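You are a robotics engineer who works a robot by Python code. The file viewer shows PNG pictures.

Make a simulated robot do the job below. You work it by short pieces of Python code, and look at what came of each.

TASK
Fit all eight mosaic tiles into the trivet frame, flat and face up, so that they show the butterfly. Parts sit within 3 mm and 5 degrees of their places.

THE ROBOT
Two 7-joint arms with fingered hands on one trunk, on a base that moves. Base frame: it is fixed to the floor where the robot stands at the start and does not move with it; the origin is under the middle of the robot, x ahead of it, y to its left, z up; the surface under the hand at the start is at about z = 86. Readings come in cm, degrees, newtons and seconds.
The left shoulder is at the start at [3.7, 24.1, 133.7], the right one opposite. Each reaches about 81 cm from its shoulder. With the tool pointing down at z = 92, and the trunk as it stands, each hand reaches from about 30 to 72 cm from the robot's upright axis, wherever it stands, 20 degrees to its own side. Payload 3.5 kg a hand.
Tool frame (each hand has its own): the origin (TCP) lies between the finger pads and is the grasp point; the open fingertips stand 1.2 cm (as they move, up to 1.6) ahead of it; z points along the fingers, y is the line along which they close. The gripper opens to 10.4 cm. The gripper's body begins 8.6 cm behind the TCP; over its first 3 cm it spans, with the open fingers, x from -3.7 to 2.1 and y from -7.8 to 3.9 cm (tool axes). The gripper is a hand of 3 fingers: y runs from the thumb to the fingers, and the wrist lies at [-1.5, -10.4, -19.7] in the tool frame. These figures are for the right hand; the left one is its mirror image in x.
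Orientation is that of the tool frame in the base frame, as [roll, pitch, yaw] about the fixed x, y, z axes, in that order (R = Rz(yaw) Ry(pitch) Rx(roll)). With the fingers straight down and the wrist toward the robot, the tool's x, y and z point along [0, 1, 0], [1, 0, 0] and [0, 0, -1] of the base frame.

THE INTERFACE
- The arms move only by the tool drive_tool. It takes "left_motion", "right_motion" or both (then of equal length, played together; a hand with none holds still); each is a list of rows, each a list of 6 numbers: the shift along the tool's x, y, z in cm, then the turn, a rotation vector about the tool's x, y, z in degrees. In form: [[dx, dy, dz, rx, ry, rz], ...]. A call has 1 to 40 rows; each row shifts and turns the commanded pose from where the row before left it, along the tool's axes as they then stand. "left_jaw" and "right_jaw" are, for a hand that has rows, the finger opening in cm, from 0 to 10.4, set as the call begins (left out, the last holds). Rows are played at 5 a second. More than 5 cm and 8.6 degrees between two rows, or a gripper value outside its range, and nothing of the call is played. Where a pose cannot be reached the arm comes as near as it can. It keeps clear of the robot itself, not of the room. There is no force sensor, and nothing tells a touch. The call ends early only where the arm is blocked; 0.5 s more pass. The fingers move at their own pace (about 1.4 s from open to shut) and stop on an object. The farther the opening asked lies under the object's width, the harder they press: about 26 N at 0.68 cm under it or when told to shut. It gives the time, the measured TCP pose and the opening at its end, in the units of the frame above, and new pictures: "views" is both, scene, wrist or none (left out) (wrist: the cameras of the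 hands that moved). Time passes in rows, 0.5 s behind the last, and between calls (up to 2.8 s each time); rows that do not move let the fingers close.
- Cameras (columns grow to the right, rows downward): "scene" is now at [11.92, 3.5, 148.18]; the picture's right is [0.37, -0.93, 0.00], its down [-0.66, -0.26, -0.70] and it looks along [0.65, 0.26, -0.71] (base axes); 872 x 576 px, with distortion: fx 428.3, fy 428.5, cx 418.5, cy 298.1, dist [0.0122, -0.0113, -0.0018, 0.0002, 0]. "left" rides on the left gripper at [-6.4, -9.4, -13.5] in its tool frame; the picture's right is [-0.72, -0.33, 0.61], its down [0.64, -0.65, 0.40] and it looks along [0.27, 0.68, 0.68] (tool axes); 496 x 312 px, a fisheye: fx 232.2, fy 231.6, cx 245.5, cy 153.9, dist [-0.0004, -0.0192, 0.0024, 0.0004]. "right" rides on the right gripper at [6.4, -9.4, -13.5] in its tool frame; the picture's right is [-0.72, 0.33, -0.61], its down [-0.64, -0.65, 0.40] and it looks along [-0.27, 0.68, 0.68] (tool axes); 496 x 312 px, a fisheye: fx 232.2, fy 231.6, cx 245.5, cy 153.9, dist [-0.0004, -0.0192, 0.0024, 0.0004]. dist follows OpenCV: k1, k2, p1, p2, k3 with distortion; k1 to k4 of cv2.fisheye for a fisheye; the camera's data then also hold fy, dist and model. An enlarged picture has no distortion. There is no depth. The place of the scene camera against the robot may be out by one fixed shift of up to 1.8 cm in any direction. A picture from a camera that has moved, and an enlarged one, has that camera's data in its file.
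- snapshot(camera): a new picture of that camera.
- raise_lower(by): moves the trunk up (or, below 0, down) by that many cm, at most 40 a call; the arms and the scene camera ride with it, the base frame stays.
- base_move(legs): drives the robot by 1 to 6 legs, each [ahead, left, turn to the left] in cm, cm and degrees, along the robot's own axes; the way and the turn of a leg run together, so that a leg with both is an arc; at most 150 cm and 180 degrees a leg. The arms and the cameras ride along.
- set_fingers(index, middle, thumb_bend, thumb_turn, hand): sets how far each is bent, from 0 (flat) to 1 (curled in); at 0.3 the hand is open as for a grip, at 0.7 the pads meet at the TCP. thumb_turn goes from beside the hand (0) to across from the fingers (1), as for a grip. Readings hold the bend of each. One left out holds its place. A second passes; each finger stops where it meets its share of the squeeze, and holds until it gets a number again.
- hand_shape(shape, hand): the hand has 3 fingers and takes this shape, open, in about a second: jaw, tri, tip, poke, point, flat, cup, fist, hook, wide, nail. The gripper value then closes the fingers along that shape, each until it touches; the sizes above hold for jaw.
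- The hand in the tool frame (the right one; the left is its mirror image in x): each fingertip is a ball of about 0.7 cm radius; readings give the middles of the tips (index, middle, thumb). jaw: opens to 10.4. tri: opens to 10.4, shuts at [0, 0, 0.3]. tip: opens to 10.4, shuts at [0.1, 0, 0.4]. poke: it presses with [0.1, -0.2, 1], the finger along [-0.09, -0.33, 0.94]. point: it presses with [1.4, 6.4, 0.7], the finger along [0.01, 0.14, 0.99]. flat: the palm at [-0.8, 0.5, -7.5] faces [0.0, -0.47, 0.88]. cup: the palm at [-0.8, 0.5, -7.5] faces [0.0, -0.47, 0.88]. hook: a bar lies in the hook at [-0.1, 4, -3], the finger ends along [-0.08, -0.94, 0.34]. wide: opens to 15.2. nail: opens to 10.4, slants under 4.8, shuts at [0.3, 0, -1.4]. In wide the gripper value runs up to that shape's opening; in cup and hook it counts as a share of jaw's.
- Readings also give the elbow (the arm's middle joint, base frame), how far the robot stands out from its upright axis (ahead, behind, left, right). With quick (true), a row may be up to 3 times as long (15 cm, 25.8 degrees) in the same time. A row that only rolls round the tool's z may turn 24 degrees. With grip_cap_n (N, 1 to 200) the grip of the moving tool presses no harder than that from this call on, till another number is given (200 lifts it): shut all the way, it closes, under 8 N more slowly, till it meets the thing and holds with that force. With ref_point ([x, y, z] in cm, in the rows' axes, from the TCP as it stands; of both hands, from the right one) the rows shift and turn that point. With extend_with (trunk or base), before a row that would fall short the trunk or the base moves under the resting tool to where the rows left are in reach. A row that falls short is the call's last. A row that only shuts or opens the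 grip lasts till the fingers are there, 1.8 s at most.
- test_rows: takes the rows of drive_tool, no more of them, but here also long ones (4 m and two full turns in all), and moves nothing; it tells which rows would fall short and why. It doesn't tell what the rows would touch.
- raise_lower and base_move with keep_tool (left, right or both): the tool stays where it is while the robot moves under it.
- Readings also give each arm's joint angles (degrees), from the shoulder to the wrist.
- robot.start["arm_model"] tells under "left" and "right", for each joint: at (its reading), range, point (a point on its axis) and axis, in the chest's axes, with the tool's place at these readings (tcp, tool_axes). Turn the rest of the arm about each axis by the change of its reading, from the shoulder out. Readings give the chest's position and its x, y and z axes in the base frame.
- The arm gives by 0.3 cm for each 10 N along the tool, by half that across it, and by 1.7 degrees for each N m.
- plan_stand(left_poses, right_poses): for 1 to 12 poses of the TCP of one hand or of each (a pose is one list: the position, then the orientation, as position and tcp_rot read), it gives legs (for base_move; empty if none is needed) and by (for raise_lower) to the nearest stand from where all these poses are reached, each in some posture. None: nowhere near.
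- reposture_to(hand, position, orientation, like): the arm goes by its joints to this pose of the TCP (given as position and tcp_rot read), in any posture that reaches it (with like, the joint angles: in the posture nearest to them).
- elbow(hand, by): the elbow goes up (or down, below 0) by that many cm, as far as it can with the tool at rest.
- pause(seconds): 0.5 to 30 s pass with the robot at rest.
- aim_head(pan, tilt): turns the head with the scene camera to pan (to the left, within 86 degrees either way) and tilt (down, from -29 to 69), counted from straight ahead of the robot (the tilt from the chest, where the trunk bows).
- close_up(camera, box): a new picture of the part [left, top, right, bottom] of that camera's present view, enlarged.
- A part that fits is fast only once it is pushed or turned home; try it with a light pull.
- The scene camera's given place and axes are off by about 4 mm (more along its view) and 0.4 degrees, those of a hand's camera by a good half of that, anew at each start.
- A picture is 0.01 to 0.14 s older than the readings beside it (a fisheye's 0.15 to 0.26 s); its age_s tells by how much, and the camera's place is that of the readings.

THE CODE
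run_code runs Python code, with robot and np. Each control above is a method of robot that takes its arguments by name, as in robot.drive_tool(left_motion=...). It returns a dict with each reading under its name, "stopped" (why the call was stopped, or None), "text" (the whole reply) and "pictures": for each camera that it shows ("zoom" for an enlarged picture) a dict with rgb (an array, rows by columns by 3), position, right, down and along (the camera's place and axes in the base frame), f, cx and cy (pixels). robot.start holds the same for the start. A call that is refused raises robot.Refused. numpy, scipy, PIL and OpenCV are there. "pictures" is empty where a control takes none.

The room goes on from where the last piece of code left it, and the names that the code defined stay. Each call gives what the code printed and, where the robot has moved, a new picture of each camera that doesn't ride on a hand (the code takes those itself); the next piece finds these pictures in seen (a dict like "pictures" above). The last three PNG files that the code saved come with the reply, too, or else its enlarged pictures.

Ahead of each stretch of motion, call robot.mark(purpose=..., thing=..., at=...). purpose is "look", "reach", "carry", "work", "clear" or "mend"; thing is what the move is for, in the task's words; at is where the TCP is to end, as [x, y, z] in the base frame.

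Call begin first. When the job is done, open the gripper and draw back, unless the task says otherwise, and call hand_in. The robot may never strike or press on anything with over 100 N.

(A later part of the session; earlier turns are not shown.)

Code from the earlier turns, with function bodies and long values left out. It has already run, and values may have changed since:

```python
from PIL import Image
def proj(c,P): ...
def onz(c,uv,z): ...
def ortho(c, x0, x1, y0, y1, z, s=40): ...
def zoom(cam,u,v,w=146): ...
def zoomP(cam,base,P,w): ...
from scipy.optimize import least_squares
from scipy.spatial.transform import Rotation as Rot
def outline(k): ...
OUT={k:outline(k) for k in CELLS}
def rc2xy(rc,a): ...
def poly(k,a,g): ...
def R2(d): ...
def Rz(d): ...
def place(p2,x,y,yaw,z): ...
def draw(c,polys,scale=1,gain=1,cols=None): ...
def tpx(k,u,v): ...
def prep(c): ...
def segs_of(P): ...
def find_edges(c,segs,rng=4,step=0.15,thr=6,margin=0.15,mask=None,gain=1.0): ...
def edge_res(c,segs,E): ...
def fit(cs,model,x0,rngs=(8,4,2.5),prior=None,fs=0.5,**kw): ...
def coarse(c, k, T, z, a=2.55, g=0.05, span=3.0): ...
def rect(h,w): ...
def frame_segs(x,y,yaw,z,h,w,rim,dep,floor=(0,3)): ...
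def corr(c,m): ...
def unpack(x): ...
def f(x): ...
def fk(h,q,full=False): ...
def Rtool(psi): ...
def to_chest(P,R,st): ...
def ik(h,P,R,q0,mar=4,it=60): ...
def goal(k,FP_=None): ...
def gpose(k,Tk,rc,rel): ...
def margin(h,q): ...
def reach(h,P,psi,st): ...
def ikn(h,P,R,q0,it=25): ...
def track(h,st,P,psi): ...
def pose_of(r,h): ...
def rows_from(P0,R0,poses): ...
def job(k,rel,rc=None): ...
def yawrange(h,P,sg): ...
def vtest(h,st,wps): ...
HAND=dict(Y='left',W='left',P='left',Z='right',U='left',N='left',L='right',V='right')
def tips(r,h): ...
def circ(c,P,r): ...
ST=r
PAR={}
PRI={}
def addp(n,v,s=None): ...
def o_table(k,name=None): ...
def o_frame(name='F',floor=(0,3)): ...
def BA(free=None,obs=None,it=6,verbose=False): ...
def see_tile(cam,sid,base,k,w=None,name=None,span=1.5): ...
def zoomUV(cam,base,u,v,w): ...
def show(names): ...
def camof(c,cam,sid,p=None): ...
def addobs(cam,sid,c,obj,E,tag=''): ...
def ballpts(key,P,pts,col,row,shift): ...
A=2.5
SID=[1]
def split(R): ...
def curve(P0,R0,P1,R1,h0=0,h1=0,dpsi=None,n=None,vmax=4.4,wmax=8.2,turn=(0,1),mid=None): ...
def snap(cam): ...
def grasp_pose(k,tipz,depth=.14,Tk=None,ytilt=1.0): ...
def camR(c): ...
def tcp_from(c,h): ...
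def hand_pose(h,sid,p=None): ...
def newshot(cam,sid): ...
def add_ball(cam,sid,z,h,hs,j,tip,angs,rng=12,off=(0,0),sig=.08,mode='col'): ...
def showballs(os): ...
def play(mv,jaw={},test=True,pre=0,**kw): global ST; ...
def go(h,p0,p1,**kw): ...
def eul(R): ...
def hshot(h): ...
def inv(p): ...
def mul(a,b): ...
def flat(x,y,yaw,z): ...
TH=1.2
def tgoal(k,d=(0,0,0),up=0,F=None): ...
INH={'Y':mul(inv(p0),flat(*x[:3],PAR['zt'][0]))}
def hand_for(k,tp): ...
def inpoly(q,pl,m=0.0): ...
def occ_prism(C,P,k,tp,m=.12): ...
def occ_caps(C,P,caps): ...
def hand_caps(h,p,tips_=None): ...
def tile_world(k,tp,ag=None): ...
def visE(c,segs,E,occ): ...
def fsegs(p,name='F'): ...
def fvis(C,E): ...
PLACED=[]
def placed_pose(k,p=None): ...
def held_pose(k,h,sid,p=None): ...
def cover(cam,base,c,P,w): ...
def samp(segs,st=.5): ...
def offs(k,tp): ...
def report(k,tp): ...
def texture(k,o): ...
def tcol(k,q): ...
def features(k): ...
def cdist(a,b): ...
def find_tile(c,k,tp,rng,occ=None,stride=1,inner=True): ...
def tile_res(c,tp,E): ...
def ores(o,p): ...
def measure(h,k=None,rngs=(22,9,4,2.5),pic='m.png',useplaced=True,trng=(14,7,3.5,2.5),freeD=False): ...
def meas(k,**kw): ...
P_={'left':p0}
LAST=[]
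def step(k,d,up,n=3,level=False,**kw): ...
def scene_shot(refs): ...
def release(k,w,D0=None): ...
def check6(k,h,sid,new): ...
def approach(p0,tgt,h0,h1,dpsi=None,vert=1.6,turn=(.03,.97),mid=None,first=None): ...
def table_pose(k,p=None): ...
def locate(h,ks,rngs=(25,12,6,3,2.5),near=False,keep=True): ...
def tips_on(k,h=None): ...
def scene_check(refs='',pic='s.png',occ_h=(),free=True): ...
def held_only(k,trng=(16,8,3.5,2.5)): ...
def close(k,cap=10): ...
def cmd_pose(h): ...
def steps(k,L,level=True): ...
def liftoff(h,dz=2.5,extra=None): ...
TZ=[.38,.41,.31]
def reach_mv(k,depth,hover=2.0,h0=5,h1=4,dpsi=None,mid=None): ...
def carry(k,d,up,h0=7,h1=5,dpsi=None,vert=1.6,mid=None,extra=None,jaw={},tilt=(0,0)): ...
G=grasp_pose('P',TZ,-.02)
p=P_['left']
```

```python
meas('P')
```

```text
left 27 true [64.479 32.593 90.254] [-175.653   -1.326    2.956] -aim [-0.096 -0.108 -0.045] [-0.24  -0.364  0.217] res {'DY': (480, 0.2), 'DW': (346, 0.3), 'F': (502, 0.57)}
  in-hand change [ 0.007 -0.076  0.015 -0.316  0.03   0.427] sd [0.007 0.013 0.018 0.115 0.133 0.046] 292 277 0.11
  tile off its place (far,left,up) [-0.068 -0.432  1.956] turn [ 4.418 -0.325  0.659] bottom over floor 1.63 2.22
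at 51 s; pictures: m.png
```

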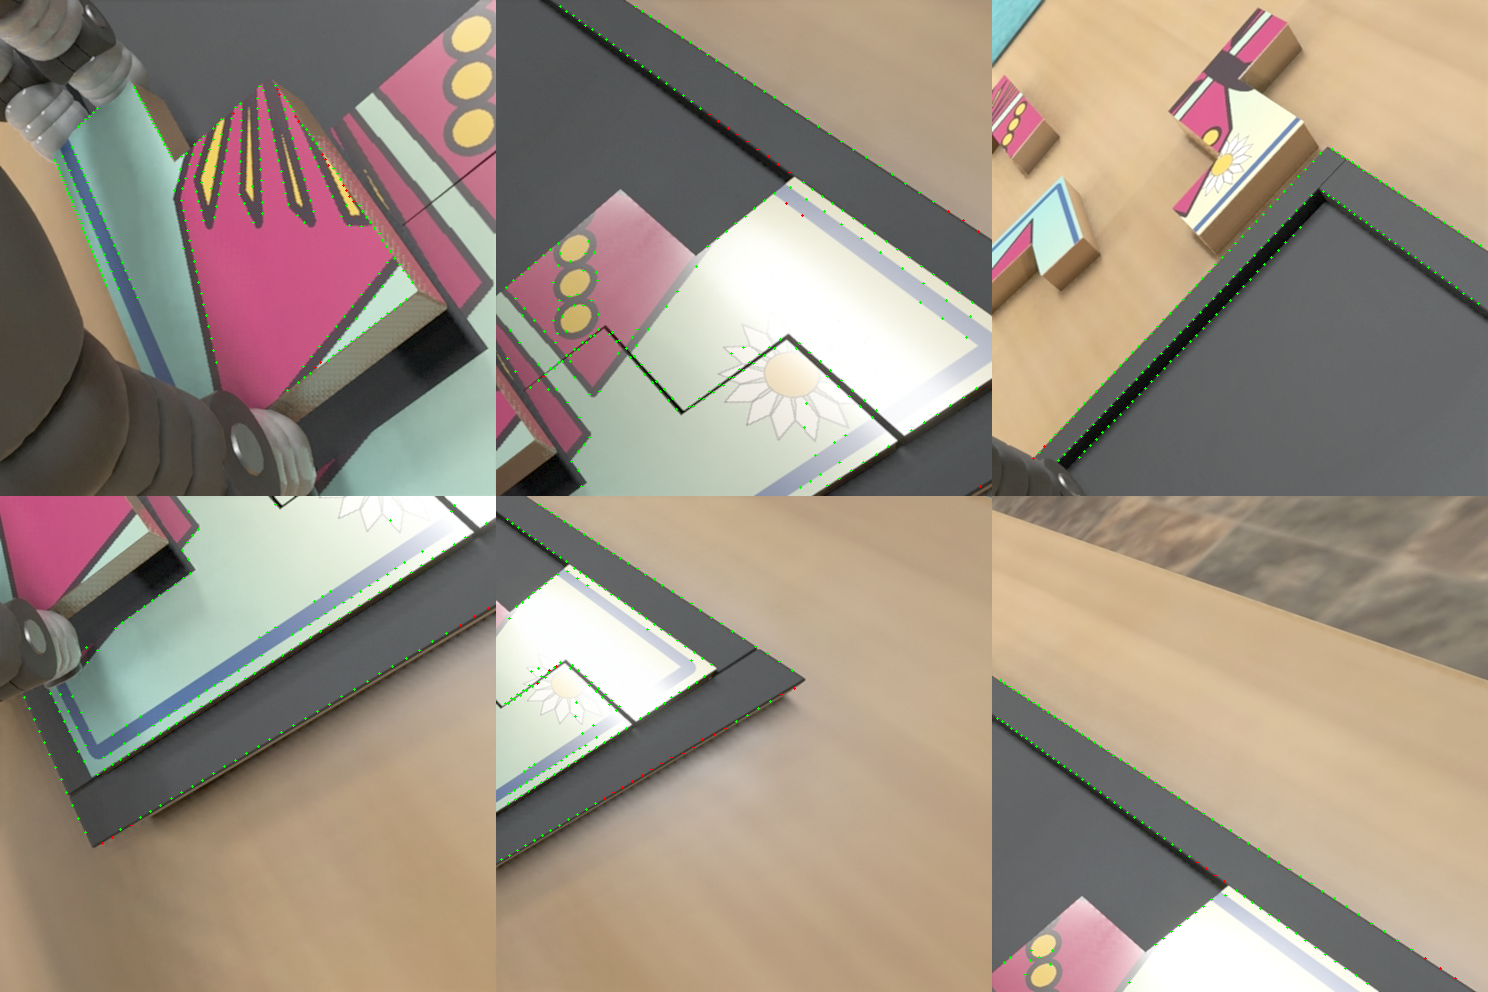

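```python
def joint(k,refs='',extra_free=(),pic='s.png'):
    """scene picture and the last hand picture together: laid tiles and the held tile"""
    h=HAND[k];sid,new=LAST;ss,S,nw=scene_shot(refs);n='Sscene%d'%ss;F=PAR['F'];Hn='H'+k+str(sid)
    uv=proj(camof(S,'scene',ss),[F[0],F[1],F[3]]);zs=[zoomUV('scene',S,uv[0]+du,uv[1]+dv,146) for du in(-28,28) for dv in(-18,18)]
    occ_h=lambda C,P:occ_caps(C,P,hand_caps(h,P_[h])+arm_caps(h))
    occ_top=lambda C,P:occ_h(C,P)|occ_prism(C,P,k,held_pose(k,h,sid),.12)
    def occ_all(C,P):
        o=occ_top(C,P)
        for kk in PLACED:o|=occ_prism(C,P,kk,placed_pose(kk),.08)
        return o
    for it,rg in enumerate((10,5,3,2)):
        so=[]
        for z in zs:
            c=camof(z,'scene',ss);s=fsegs(PAR);E=find_edges(c,s if it>1 else s[:4],rg,step=.4,thr=2.0 if it>1 else 10);E=visE(c,s,fvis(c['position'],E),occ_all)
            if len(E[0]):so.append(dict(cam='scene',sid=ss,c=z,deps=['Mscene','Wscene',n,'F','Fd','bev'],fn=fsegs,E=E,tag='F'))
            if it>0:
                for kk in PLACED:
                    tpf=lambda p,kk=kk:placed_pose(kk,p);E=find_tile(c,kk,tpf(PAR),rg,occ_top,stride=2)
                    if len(E[0]):so.append(dict(cam='scene',sid=ss,c=z,deps=['Mscene','Wscene',n,'F','Fd','D'+kk],tp=tpf,E=E,tag='D'+kk))
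                tpf=lambda p:held_pose(k,h,sid,p);E=find_tile(c,k,tpf(PAR),rg+1,occ_h,stride=2)
                if len(E[0]):so.append(dict(cam='scene',sid=ss,c=z,deps=['Mscene','Wscene',n,'S'+h+str(sid),Hn],tp=tpf,E=E,tag=Hn))
        BA([n],[o for o in so if o['tag']!=Hn]+nw,it=4)
    print('scene res before',{t:float(np.median(abs(np.concatenate([ores(o,PAR) for o in so if o['tag']==t]))).round(2)) for t in set(o['tag'] for o in so)})
    for kk in PLACED:PRI['D'+kk]=(PAR['D'+kk].copy(),np.array([.05,.05,.5]))
    BA([n,'S'+h+str(sid),Hn]+['D'+kk for kk in PLACED]+list(extra_free),so+nw+new,it=5)
    for kk in PLACED:del PRI['D'+kk]
    for nm,os in(('scene',so),(h,new)):print(nm,{t:(sum(len(o['E'][0]) for o in os if o['tag']==t),float(np.median(abs(np.concatenate([ores(o,PAR) for o in os if o['tag']==t]))).round(2))) for t in set(o['tag'] for o in os)})
    P_[h]=hand_pose(h,sid);tp=held_pose(k,h,sid);INH[k]=mul(inv(P_[h]),tp);print({kk:PAR['D'+kk] for kk in PLACED},PAR['Fd'],PAR['bev']);report(k,tp)
    z=zoomUV('scene',S,*proj(camof(S,'scene',ss),tp[0]),100);Image.fromarray(draw(camof(z,'scene',ss),[],2,1.3)).save(pic)
    return so
def arm_caps(h):
    p=P_[h];sx=1 if h=='right' else -1;w=p[0]+p[1]@[-1.5*sx,-10.4,-19.7];e=np.array(ST[h+'_elbow'],float)
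    return [(p[0]+p[1]@[-.8*sx,-6,-14],w,4.6,5.5),(w,e,5.8,5.5),(p[0]+p[1]@[6.4*sx,-9.4,-13.5],w,2.8,2.8)]
def gaps(k,tp=None,zlev=None):
    """least sideways gap of the tile's lower outline to the rim and to the laid tiles, and the shift that gives most room"""
    tp=tp or mul(P_[HAND[k]],INH[k]);Ft=flat(*PAR['F']);pl=poly(k,A,.04);q=samp(segs_of(np.c_[pl,np.full(len(pl),-TH)]),.25)@tp[1].T+tp[0];q=((q-Ft[0])@Ft[1])[:,:2]
    def sd(q,pl):
        dm=np.min([np.linalg.norm(q-a-np.clip((q-a)@(b-a)/((b-a)@(b-a)),0,1)[:,None]*(b-a),axis=1) for a,b in segs_of(pl)],0);return np.where(inpoly(q,pl),-dm,dm)
    pls={}
    for kk in PLACED:
        if kk!=k:g=placed_pose(kk);pls[kk]=((g[0]+np.c_[poly(kk,A,.04),np.zeros(len(OUT[kk]))]@g[1].T-Ft[0])@Ft[1])[:,:2]
    def al(q):return {'rim':min(12.58/2-abs(q[:,0]).max(),20.08/2-abs(q[:,1]).max()),**{kk:sd(q,p).min() for kk,p in pls.items()}}
    print('  gaps',{a:round(float(b),3) for a,b in al(q).items() if b<.6});return q,al
so=joint('P','ZLV',extra_free=['Fd','bev']);_=gaps('P')
```

```text
scene res before {'DY': 0.22, 'DW': 0.18, 'F': 0.38, 'HP27': 2.8}
scene {'DY': (304, 0.21), 'DW': (526, 0.18), 'F': (435, 0.18), 'HP27': (156, 2.66)}
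left {'DY': (480, 0.18), 'DW': (346, 0.18), 'F': (502, 0.21), 'HP27': (292, 0.14)}
{'Y': array([0.069, 0.092, 0.078]), 'W': array([0.056, 0.086, 0.635])} [12.603 20.092  1.127  0.57 ] [0.007 0.   ]
  tile off its place (far,left,up) [-0.052 -0.426  1.968] turn [ 4.46  -0.089  0.599] bottom over floor 1.64 2.22
  gaps {'rim': 0.087, 'Y': -0.075, 'W': -0.049}
at 51 s; pictures: s.png
```

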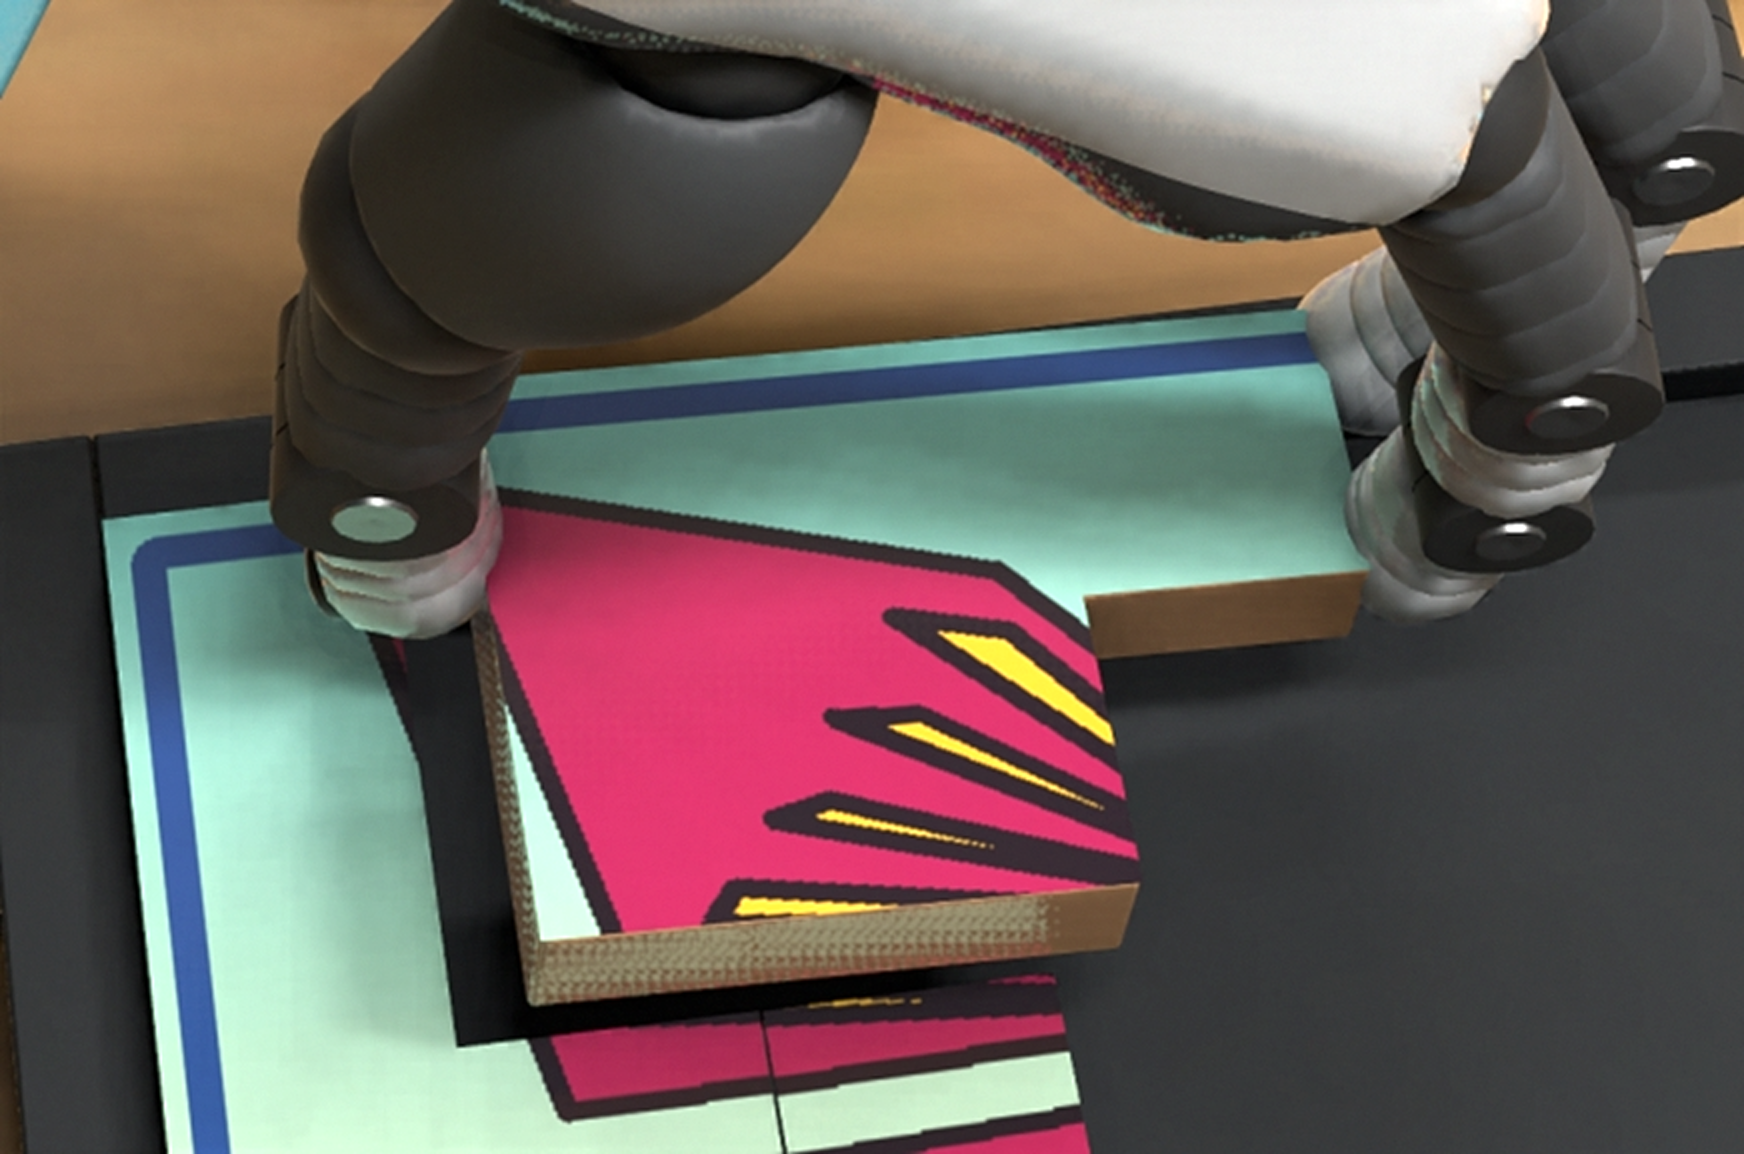

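```python
sid,new=LAST;Hn='HP%d'%sid;tp=held_pose('P','left',sid);ss=SID[0];S=snap('scene')
z=zoomUV('scene',S,*proj(camof(S,'scene',ss),tp[0]),146);c=camof(z,'scene',ss);occ_h=lambda C,P:occ_caps(C,P,hand_caps('left',P_['left']))
v=np.zeros(3);f=lambda v:mul((tp[0]+[v[0],v[1],0],np.eye(3)),(np.zeros(3),Rz(v[2])@tp[1]))
for rg in(12,6,3):
    E=find_tile(c,'P',f(v),rg,occ_h);r=least_squares(lambda v:tile_res(c,f(v),E),v,loss='cauchy',f_scale=1);v=r.x;print(v,len(r.fun),np.median(abs(r.fun)))
ch=camof(new[-1]['c'],'left',sid);print('hand ray',(tp[0]-ch['position'])/np.linalg.norm(tp[0]-ch['position']),'scene ray',(tp[0]-c['position'])/np.linalg.norm(tp[0]-c['position']))
oS=dict(cam='scene',sid=ss,c=z,deps=['Sscene%d'%ss,'Sleft%d'%sid,Hn],tp=lambda p:held_pose('P','left',sid,p),E=E,tag=Hn)
keep=PAR[Hn].copy();BA([Hn],[oS,new[-1]],it=3);print(PAR[Hn]-keep,np.median(abs(ores(oS,PAR))),np.median(abs(ores(new[-1],PAR))));report('P',held_pose('P','left',sid));PAR[Hn][:]=keep
Image.fromarray(draw(c,[tile_world('P',tp)]+[tile_world(k,placed_pose(k)) for k in PLACED],3)[400:1500,700:2000]).save('s.png')
```

```text
[-0.108 -0.015 -0.09 ] 323 0.17690192537583532
[-0.108 -0.017 -0.086] 328 0.15767159965892402
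[-0.108 -0.017 -0.089] 328 0.15834566119049534
hand ray [ 0.368 -0.444 -0.817] scene ray [ 0.451 -0.083 -0.889]
[-0.015 -0.023 -0.049 -0.426  0.46   0.074] 3.224857218646524 1.6773530856698984
  tile off its place (far,left,up) [-0.067 -0.446  1.918] turn [4.033 0.367 0.692] bottom over floor 1.61 2.16
at 51 s; pictures: s.png
```

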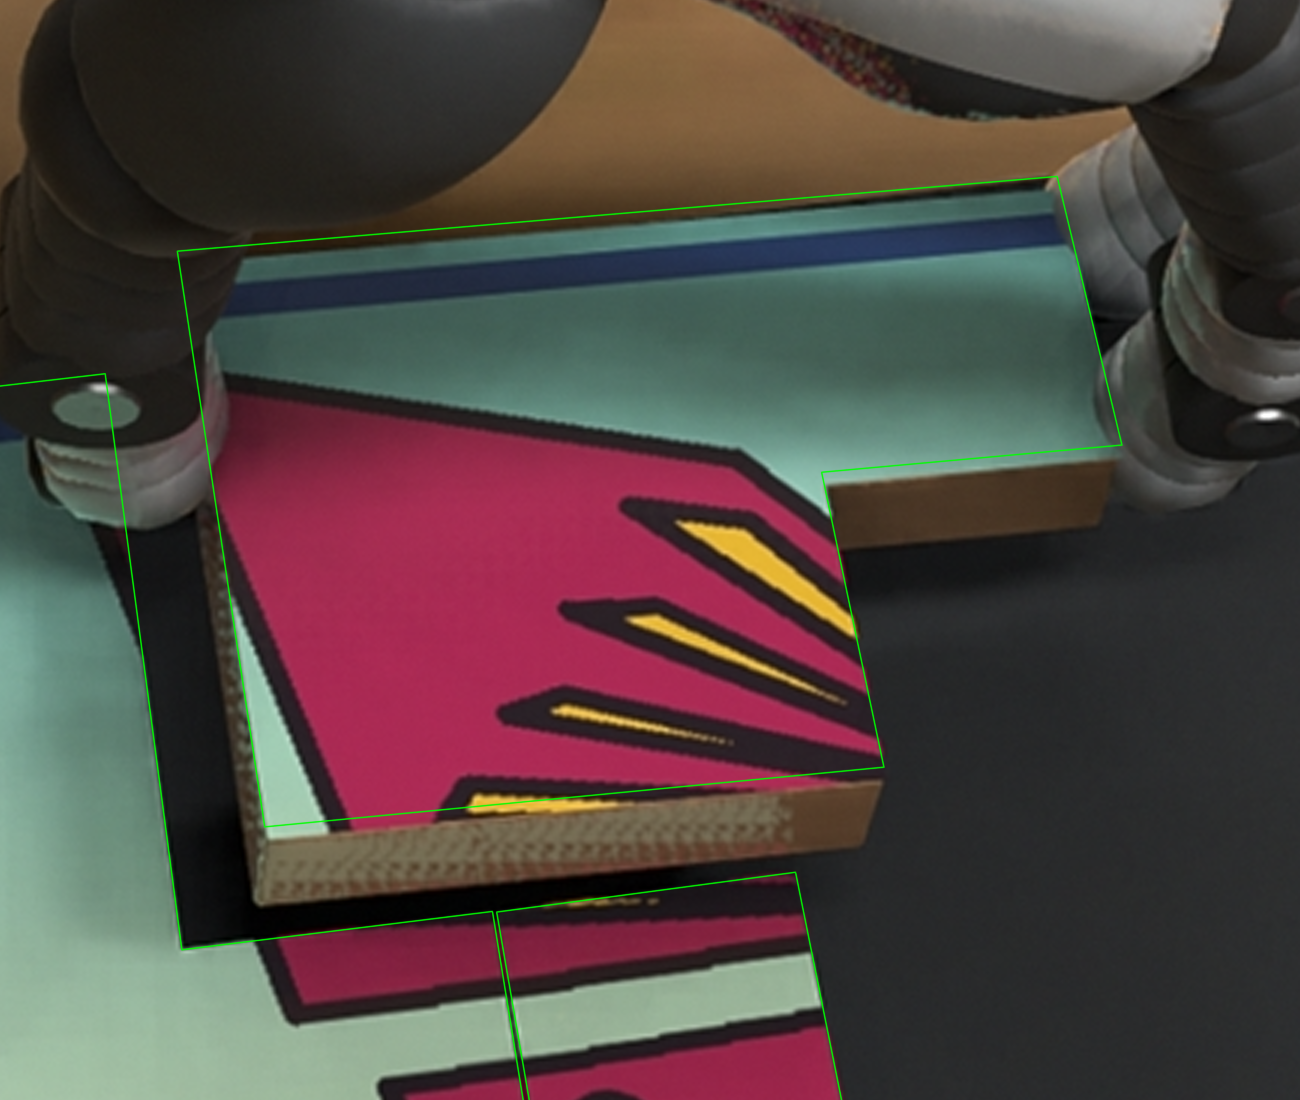

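```python
oh=new[-1];ch=camof(oh['c'],'left',sid)
for kk in PLACED:
    occ=lambda C,P:occ_h(C,P)|occ_prism(C,P,'P',tp,.15)
    E=find_tile(ch,kk,placed_pose(kk),10,occ);print(kk,len(E[0]),np.percentile(tile_res(ch,placed_pose(kk),E),[10,50,90]))
Image.fromarray(draw(ch,[tile_world('P',tp)]+[tile_world(k,placed_pose(k)) for k in PLACED],2)).save('a.png')
SID[0]+=1;meas('P')
r=robot.snapshot(camera='left');print(r.keys())
```

```text
Y 57 [-0.812 -0.383  0.634]
W 90 [-0.611  0.296  0.646]
left 28 true [64.505 32.586 90.193] [-175.74    -1.125    2.877] -aim [-0.07  -0.115 -0.106] [-0.337 -0.166  0.137] res {'DY': (470, 0.18), 'DW': (345, 0.17), 'F': (575, 0.23)}
  in-hand change [ 0.007 -0.016 -0.022 -0.133 -0.057 -0.015] sd [0.007 0.013 0.018 0.116 0.131 0.046] 293 278 0.16
  tile off its place (far,left,up) [-0.044 -0.44   1.95 ] turn [ 4.328 -0.124  0.572] bottom over floor 1.63 2.2
dict_keys(['stopped', 'text', 'taken', 'pictures'])
at 51 s; pictures: a.png, m.png
```

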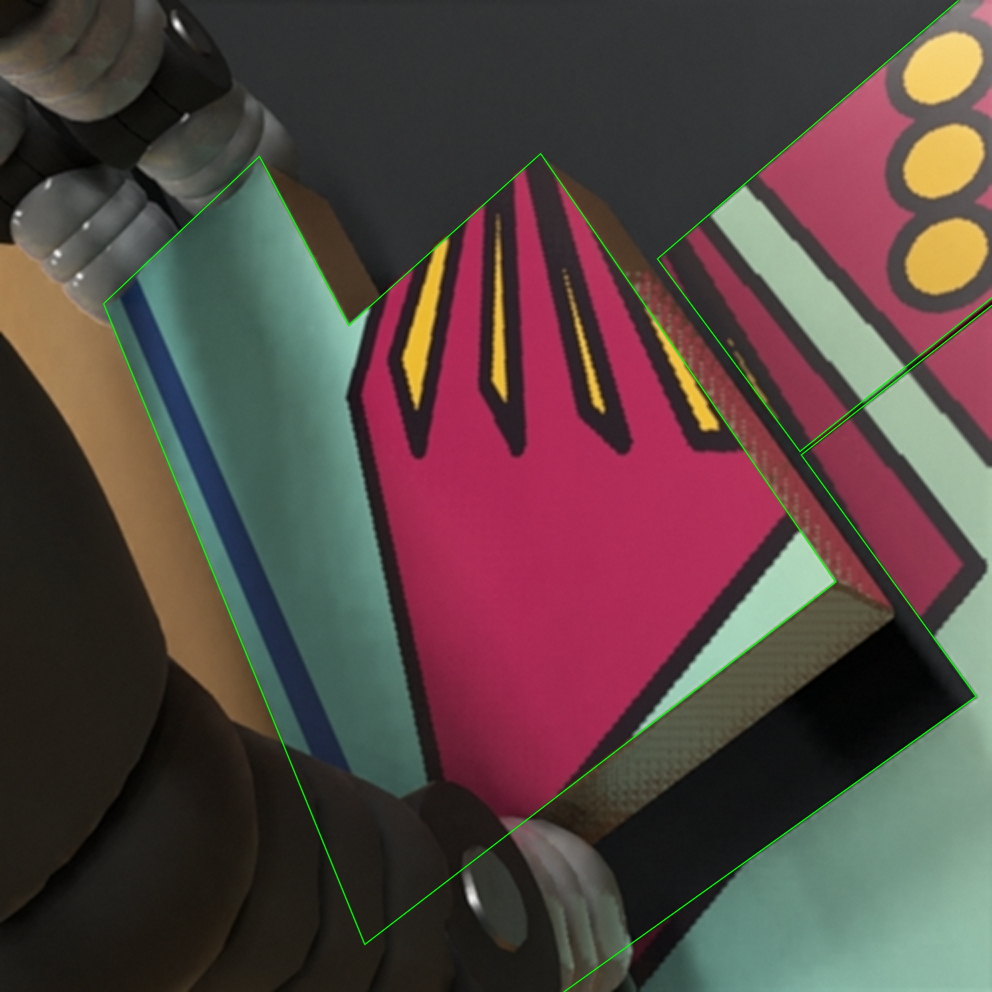

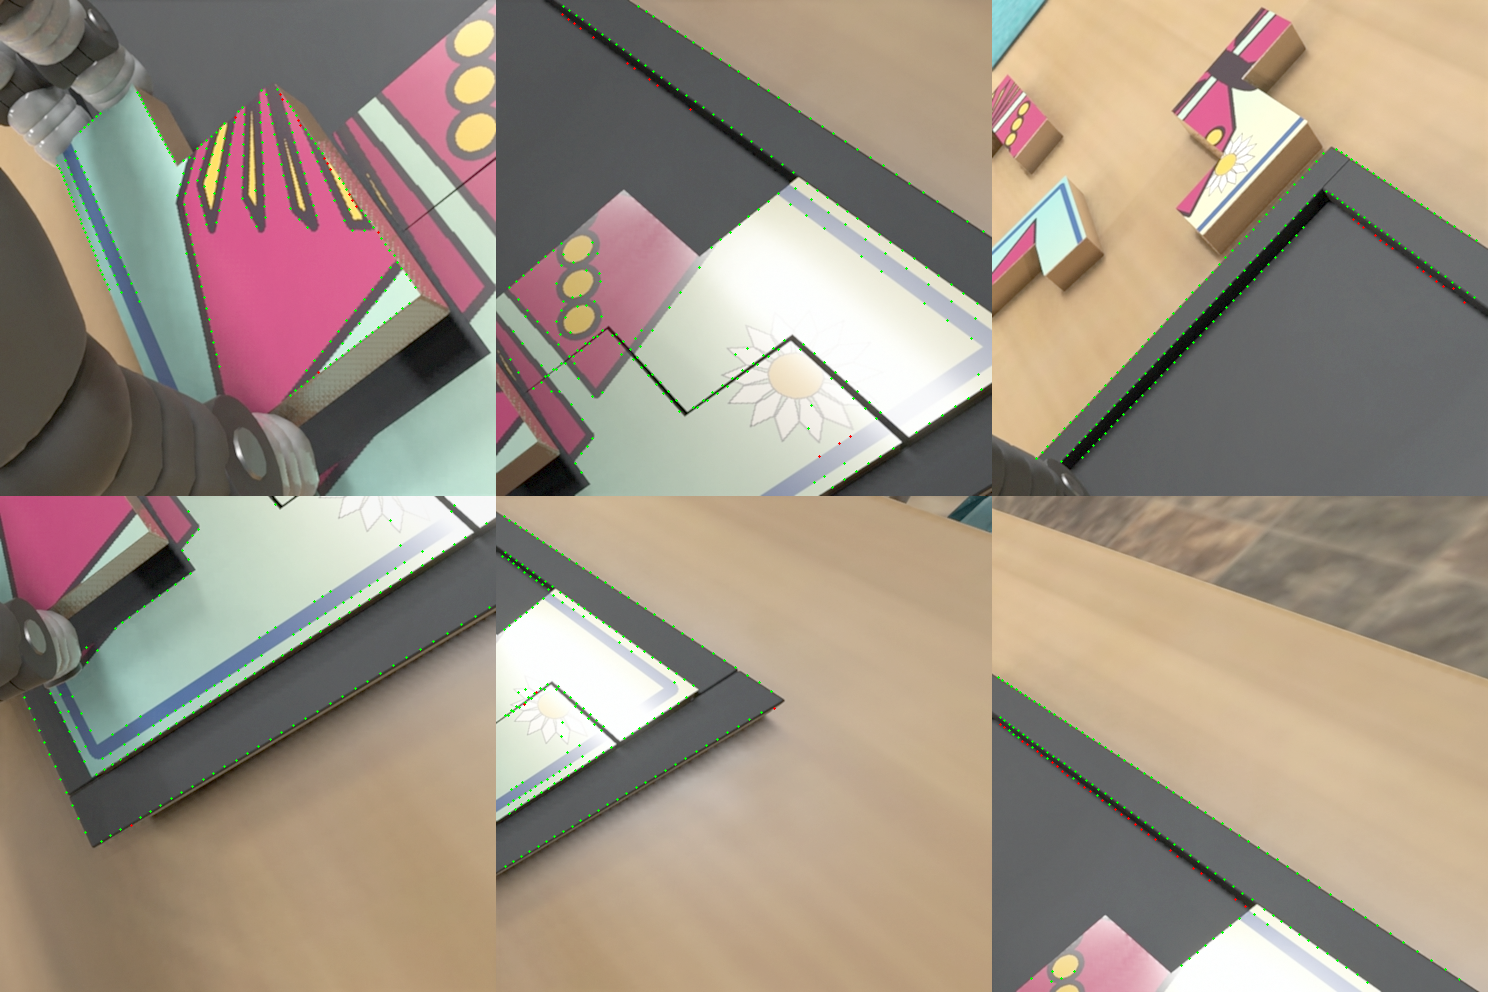

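```python
def settle():
    global ST
    r=robot.pause(seconds=.5);ST={**ST,**r};SID[0]+=1
settle();meas('P');so=joint('P','ZLV');_=gaps('P');print(cmd_pose('left')[0][0],P_['left'][0])
```

```text
left 29 true [64.431 32.601 90.137] [-175.762   -1.188    2.93 ] -aim [-0.145 -0.1   -0.162] [-0.355 -0.23   0.19 ] res {'DY': (463, 0.19), 'DW': (344, 0.17), 'F': (508, 0.17)}
  in-hand change [-0.     0.     0.     0.002  0.009  0.01 ] sd [0.007 0.013 0.018 0.116 0.134 0.047] 292 276 0.18
  tile off its place (far,left,up) [-0.118 -0.42   1.893] turn [ 4.306 -0.176  0.637] bottom over floor 1.58 2.14
scene res before {'DY': 0.19, 'DW': 0.17, 'F': 0.2, 'HP29': 0.64}
scene {'DY': (301, 0.18), 'DW': (525, 0.18), 'F': (434, 0.18), 'HP29': (444, 0.13)}
left {'DY': (463, 0.22), 'DW': (344, 0.21), 'F': (508, 0.13), 'HP29': (292, 0.17)}
{'Y': array([0.074, 0.091, 0.088]), 'W': array([0.059, 0.083, 0.629])} [12.603 20.092  1.127  0.57 ] [0.007 0.   ]
  tile off its place (far,left,up) [-0.103 -0.43   1.887] turn [ 4.29  -0.054  0.552] bottom over floor 1.57 2.13
  gaps {'rim': 0.141, 'Y': -0.129, 'W': -0.104}
[64.558 32.678 90.251] [64.439 32.599 90.139]
at 51 s; pictures: scene, m.png, s.png
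```

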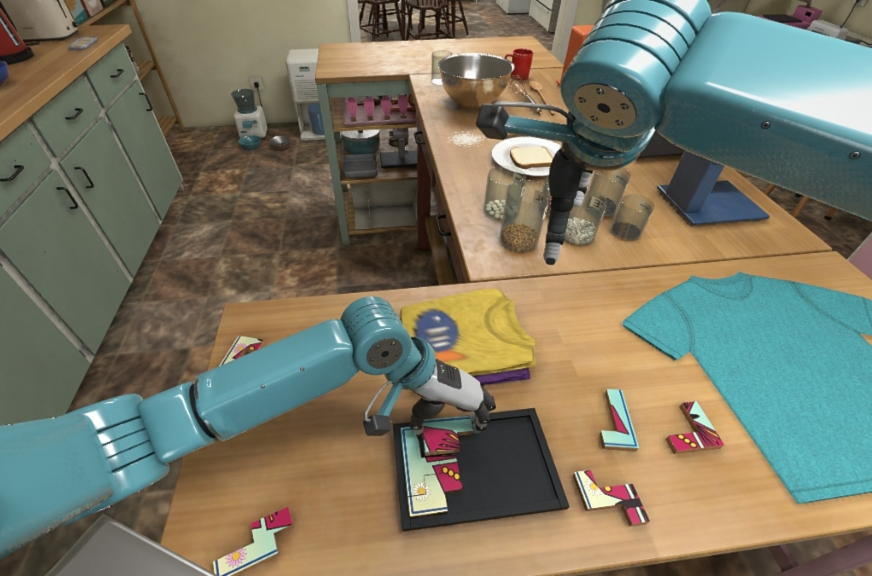

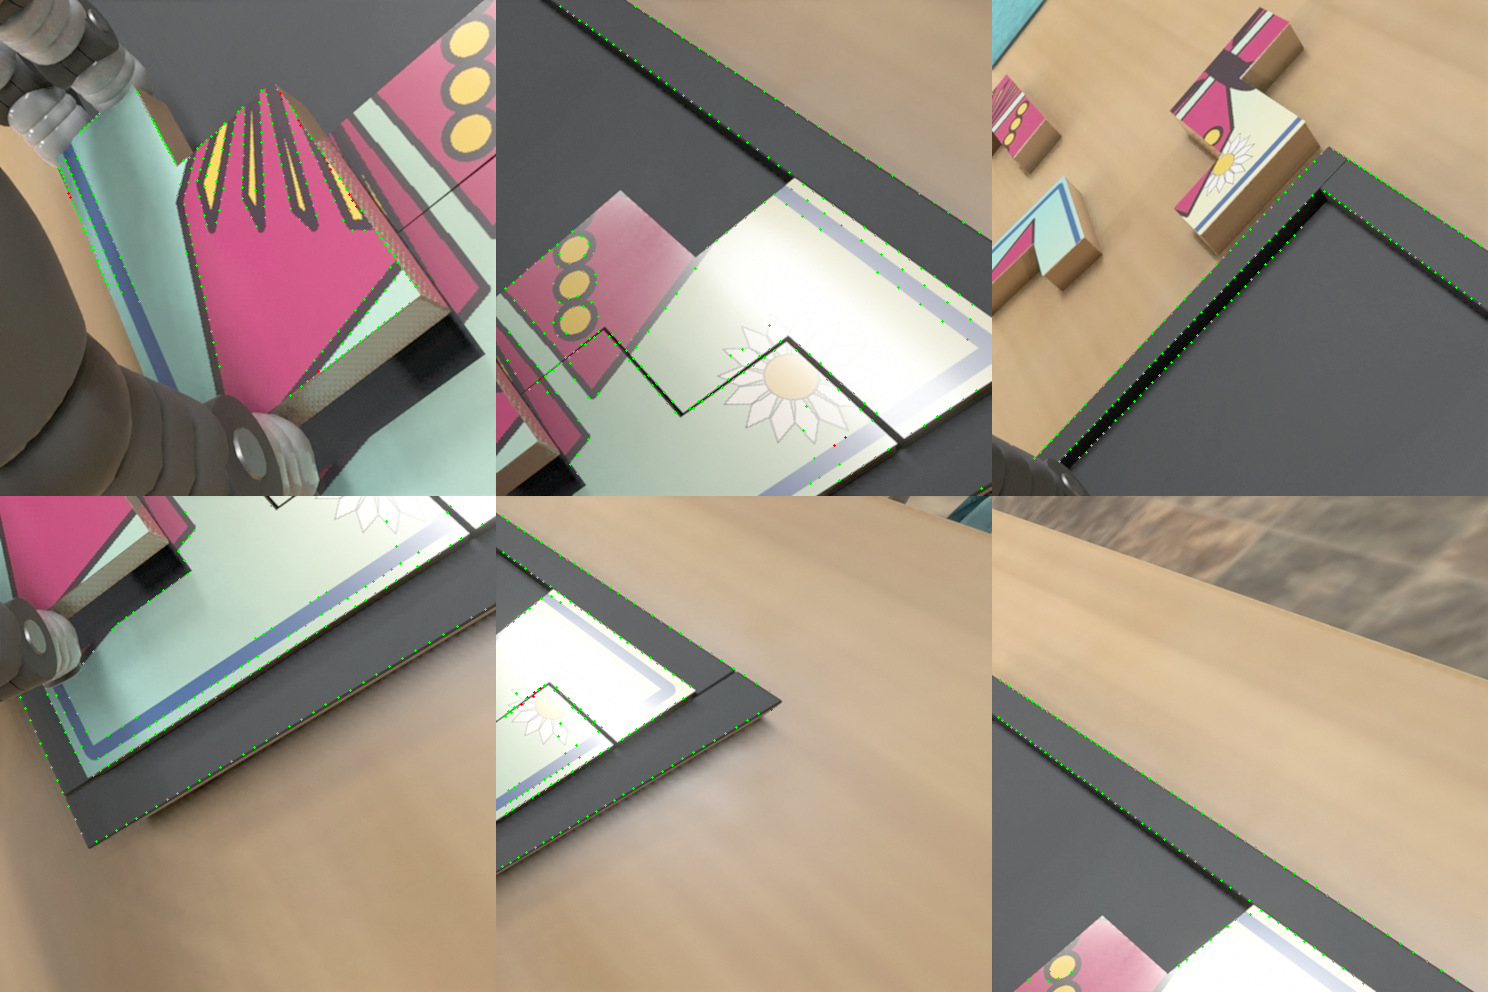

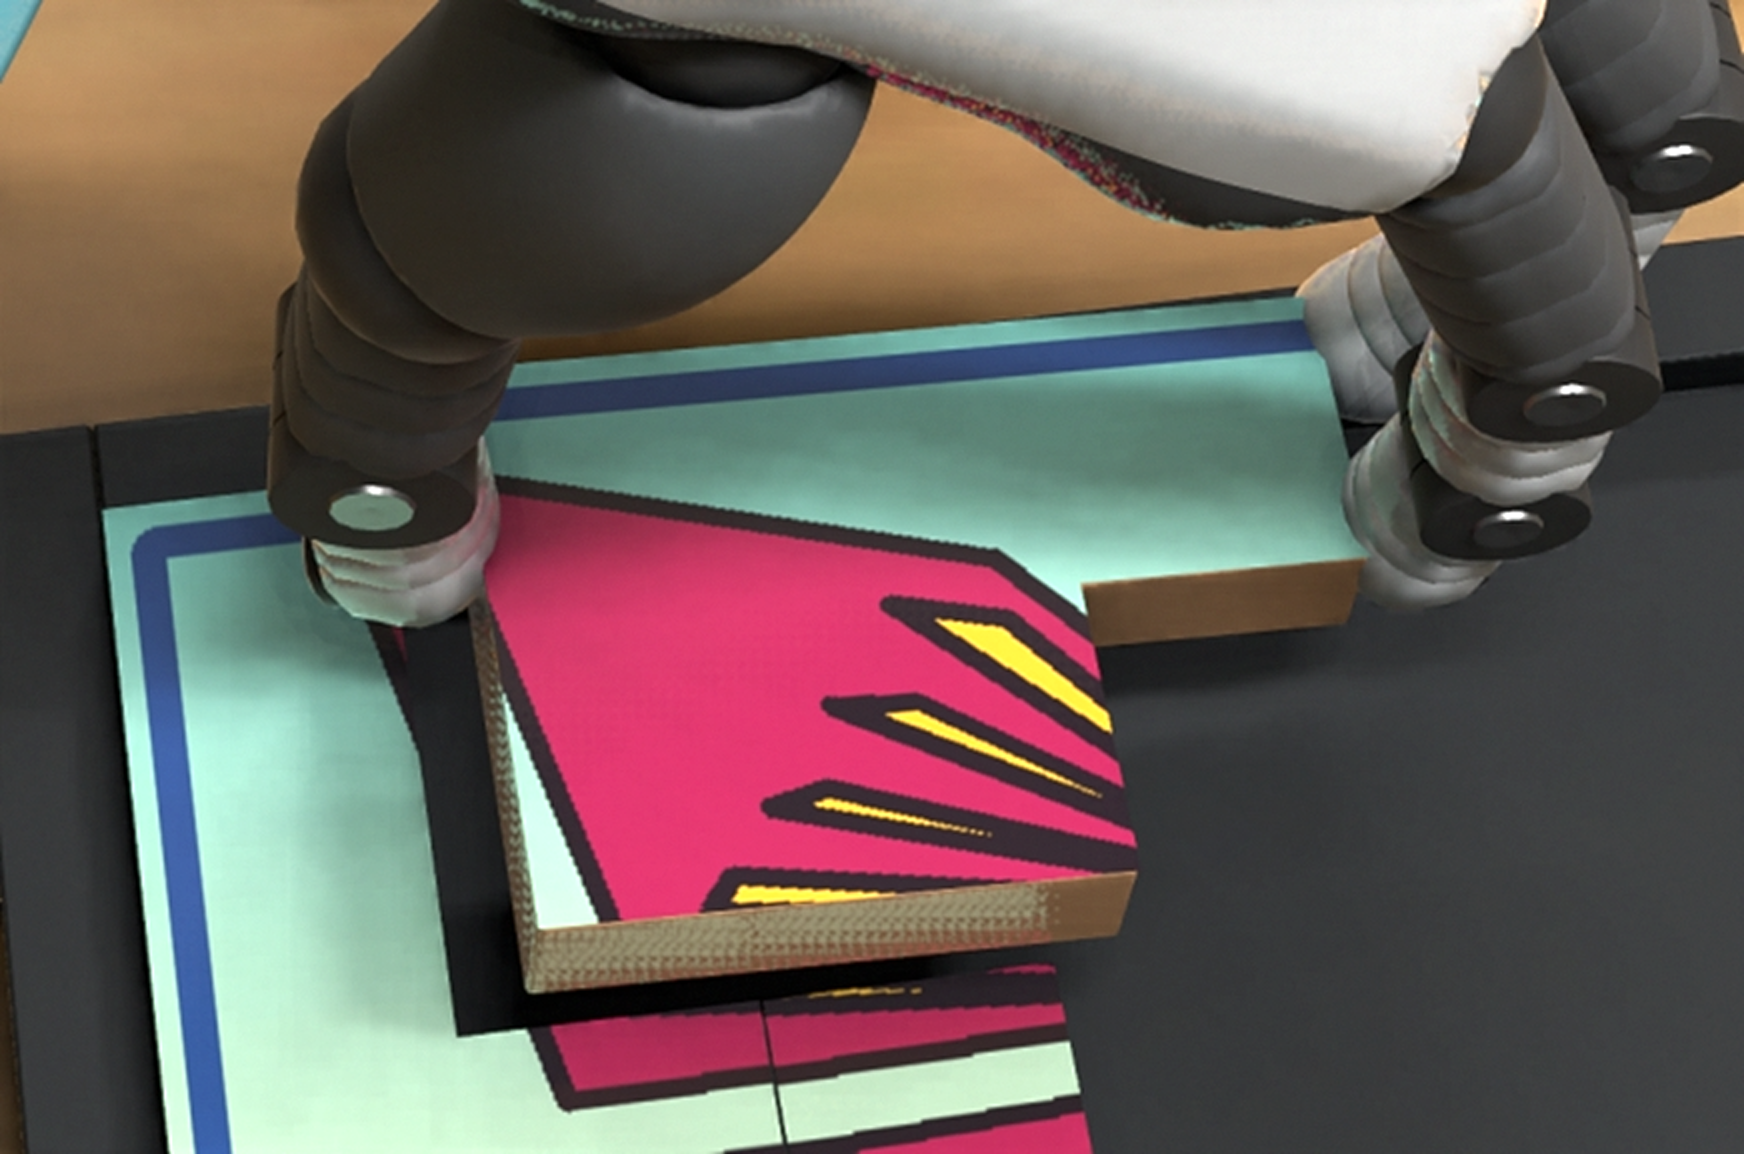

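```python
_play=play
def play(mv,jaw={},test=True,post=2,**kw):
    n=max(len(ps) for _,ps in mv.values())
    return _play({h:(p0,ps+[ps[-1]]*(post+n-len(ps))) for h,(p0,ps) in mv.items()},jaw=jaw,test=test,**kw)
steps('P',[((.02,-.3,.2),1.65),((.075,-.17,0),1.35),((.075,-.1,0),1.05)],level=False);meas('P');_=gaps('P')
```

```text
move [ 0.15   0.334 -0.837] [-0.001  0.021 -0.551]
left 5 rows; stopped None read [64.85 33.15 89.42] read-aim [0.261 0.217 0.118] [ 0.425  0.111 -0.16 ] w 7.23 [[-0.73, 4.33, 0.46], [1.12, 4.29, 0.43], [0.04, -4.17, 0.3]] [25.2, 28.8, -43.3, 99.7, 47.0, -65.7, -22.3] chest z 133.72
  dq [-0.1  0.4 -0.2 -1.4  0.9  1.  -2. ]
left 30 true [64.677 33.042 89.331] [-175.443   -1.153    2.155] -aim [0.088 0.109 0.029] [ 0.288 -0.048 -0.207] res {'DY': (493, 0.18), 'DW': (415, 0.22), 'F': (577, 0.21)}
  in-hand change [ 0.02  -0.021 -0.049  0.264 -1.315 -0.882] sd [0.007 0.013 0.019 0.124 0.141 0.049] 287 267 0.12
  tile off its place (far,left,up) [ 0.192 -0.011  1.03 ] turn [ 4.836 -1.408 -1.139] bottom over floor 0.67 1.35
  gaps {'rim': -0.202, 'Y': 0.037, 'W': 0.178}
at 52 s; pictures: scene, m.png
```

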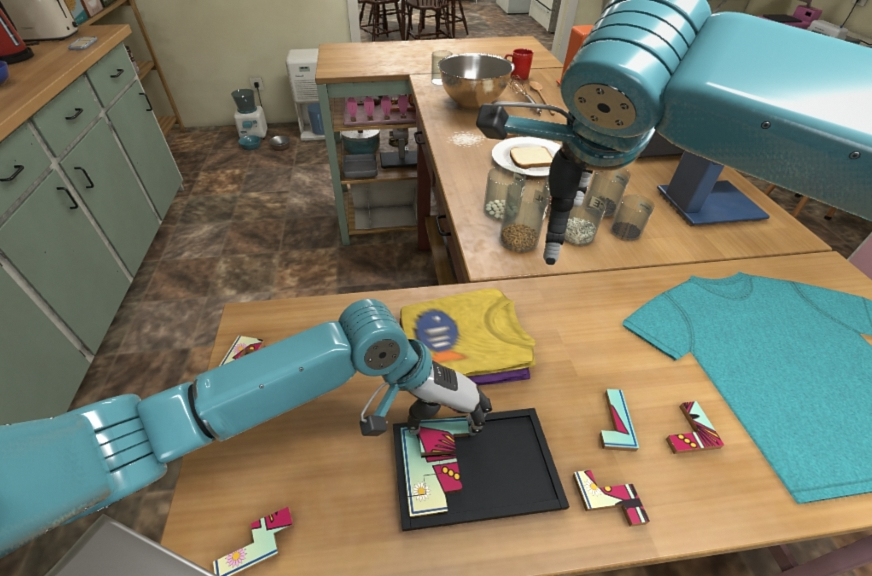

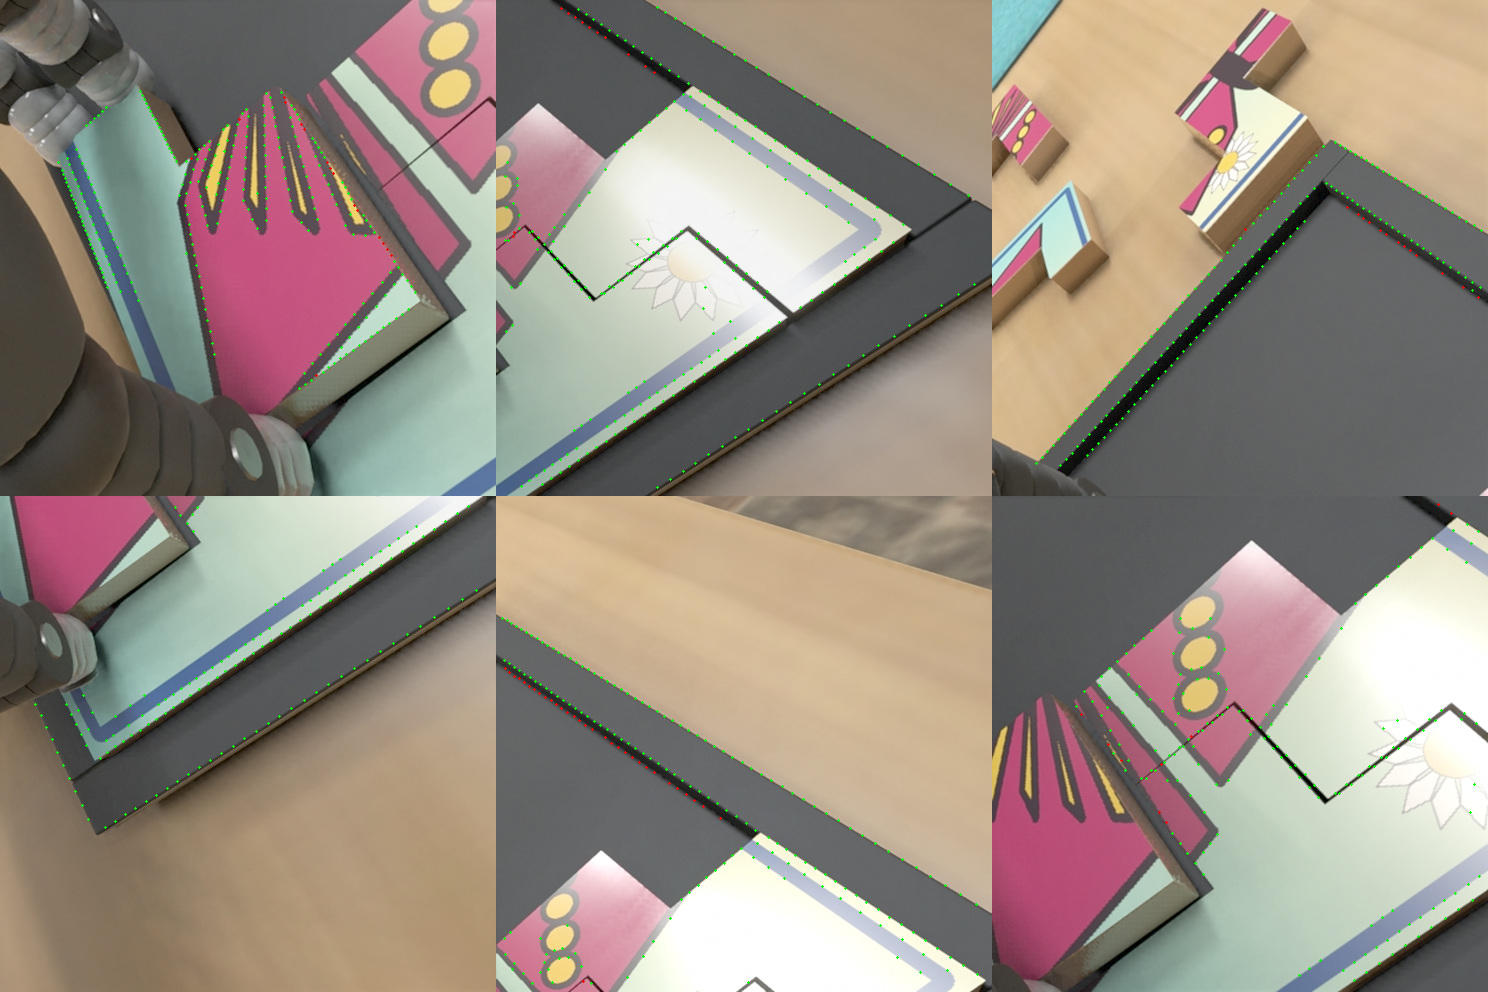

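```python
def steps(k,L,tilt=None,**kw):
    """L: list of (offset, up) for the held tile, one row each; tilt: its lean at the end (None: as it is)"""
    h=HAND[k];ps=[];q0=np.array(ST[h+'_joint angles']);r=offs(k,mul(P_[h],INH[k]))[1][:2];t=r if tilt is None else np.array([a if b is None else b for a,b in zip(r,tilt)],float)
    for i,(d,up) in enumerate(L):
        g=tgoal(k,np.array(d,float),up);g=(g[0],g[1]@Rot.from_rotvec(np.radians([*(t if i or len(L)==1 else .3*r+.7*t),0])).as_matrix());ps.append(hand_for(k,g))
    print('move',ps[-1][0]-P_[h][0],np.degrees(Rot.from_matrix(ps[-1][1]@P_[h][1].T).as_rotvec()))
    play({h:(P_[h],ps)},**kw);print('  dq',np.array(ST[h+'_joint angles'])-q0)
steps('P',[((.09,-.06,-.3),1.02),((.05,-.07,0),.94)],tilt=(4.5,0));meas('P');_=gaps('P')
```

```text
move [-0.126 -0.051 -0.106] [-0.428  1.336  1.193]
left 4 rows; stopped None read [64.62 32.91 89.21] read-aim [ 0.069 -0.081 -0.015] [-0.005  0.199 -0.251] w 7.23 [[-0.73, 4.33, 0.46], [1.12, 4.29, 0.43], [0.03, -4.25, 0.33]] [25.0, 28.6, -42.9, 99.0, 48.1, -65.5, -21.9] chest z 133.72
  dq [-0.2 -0.2  0.4 -0.7  1.1  0.2  0.4]
left 31 true [64.571 32.953 89.242] [-175.824   -0.09     3.129] -aim [ 0.02  -0.038  0.017] [-0.002 -0.292 -0.221] res {'DY': (469, 0.21), 'DW': (403, 0.25), 'F': (842, 0.28)}
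  in-hand change [-0.017  0.012  0.003  0.028 -0.153  0.072] sd [0.006 0.013 0.018 0.12  0.137 0.047] 291 276 0.11
  tile off its place (far,left,up) [ 0.053 -0.095  0.957] turn [ 4.506 -0.456 -0.143] bottom over floor 0.62 1.23
  gaps {'rim': 0.011, 'Y': 0.066, 'W': 0.047}
at 53 s; pictures: scene, m.png
```

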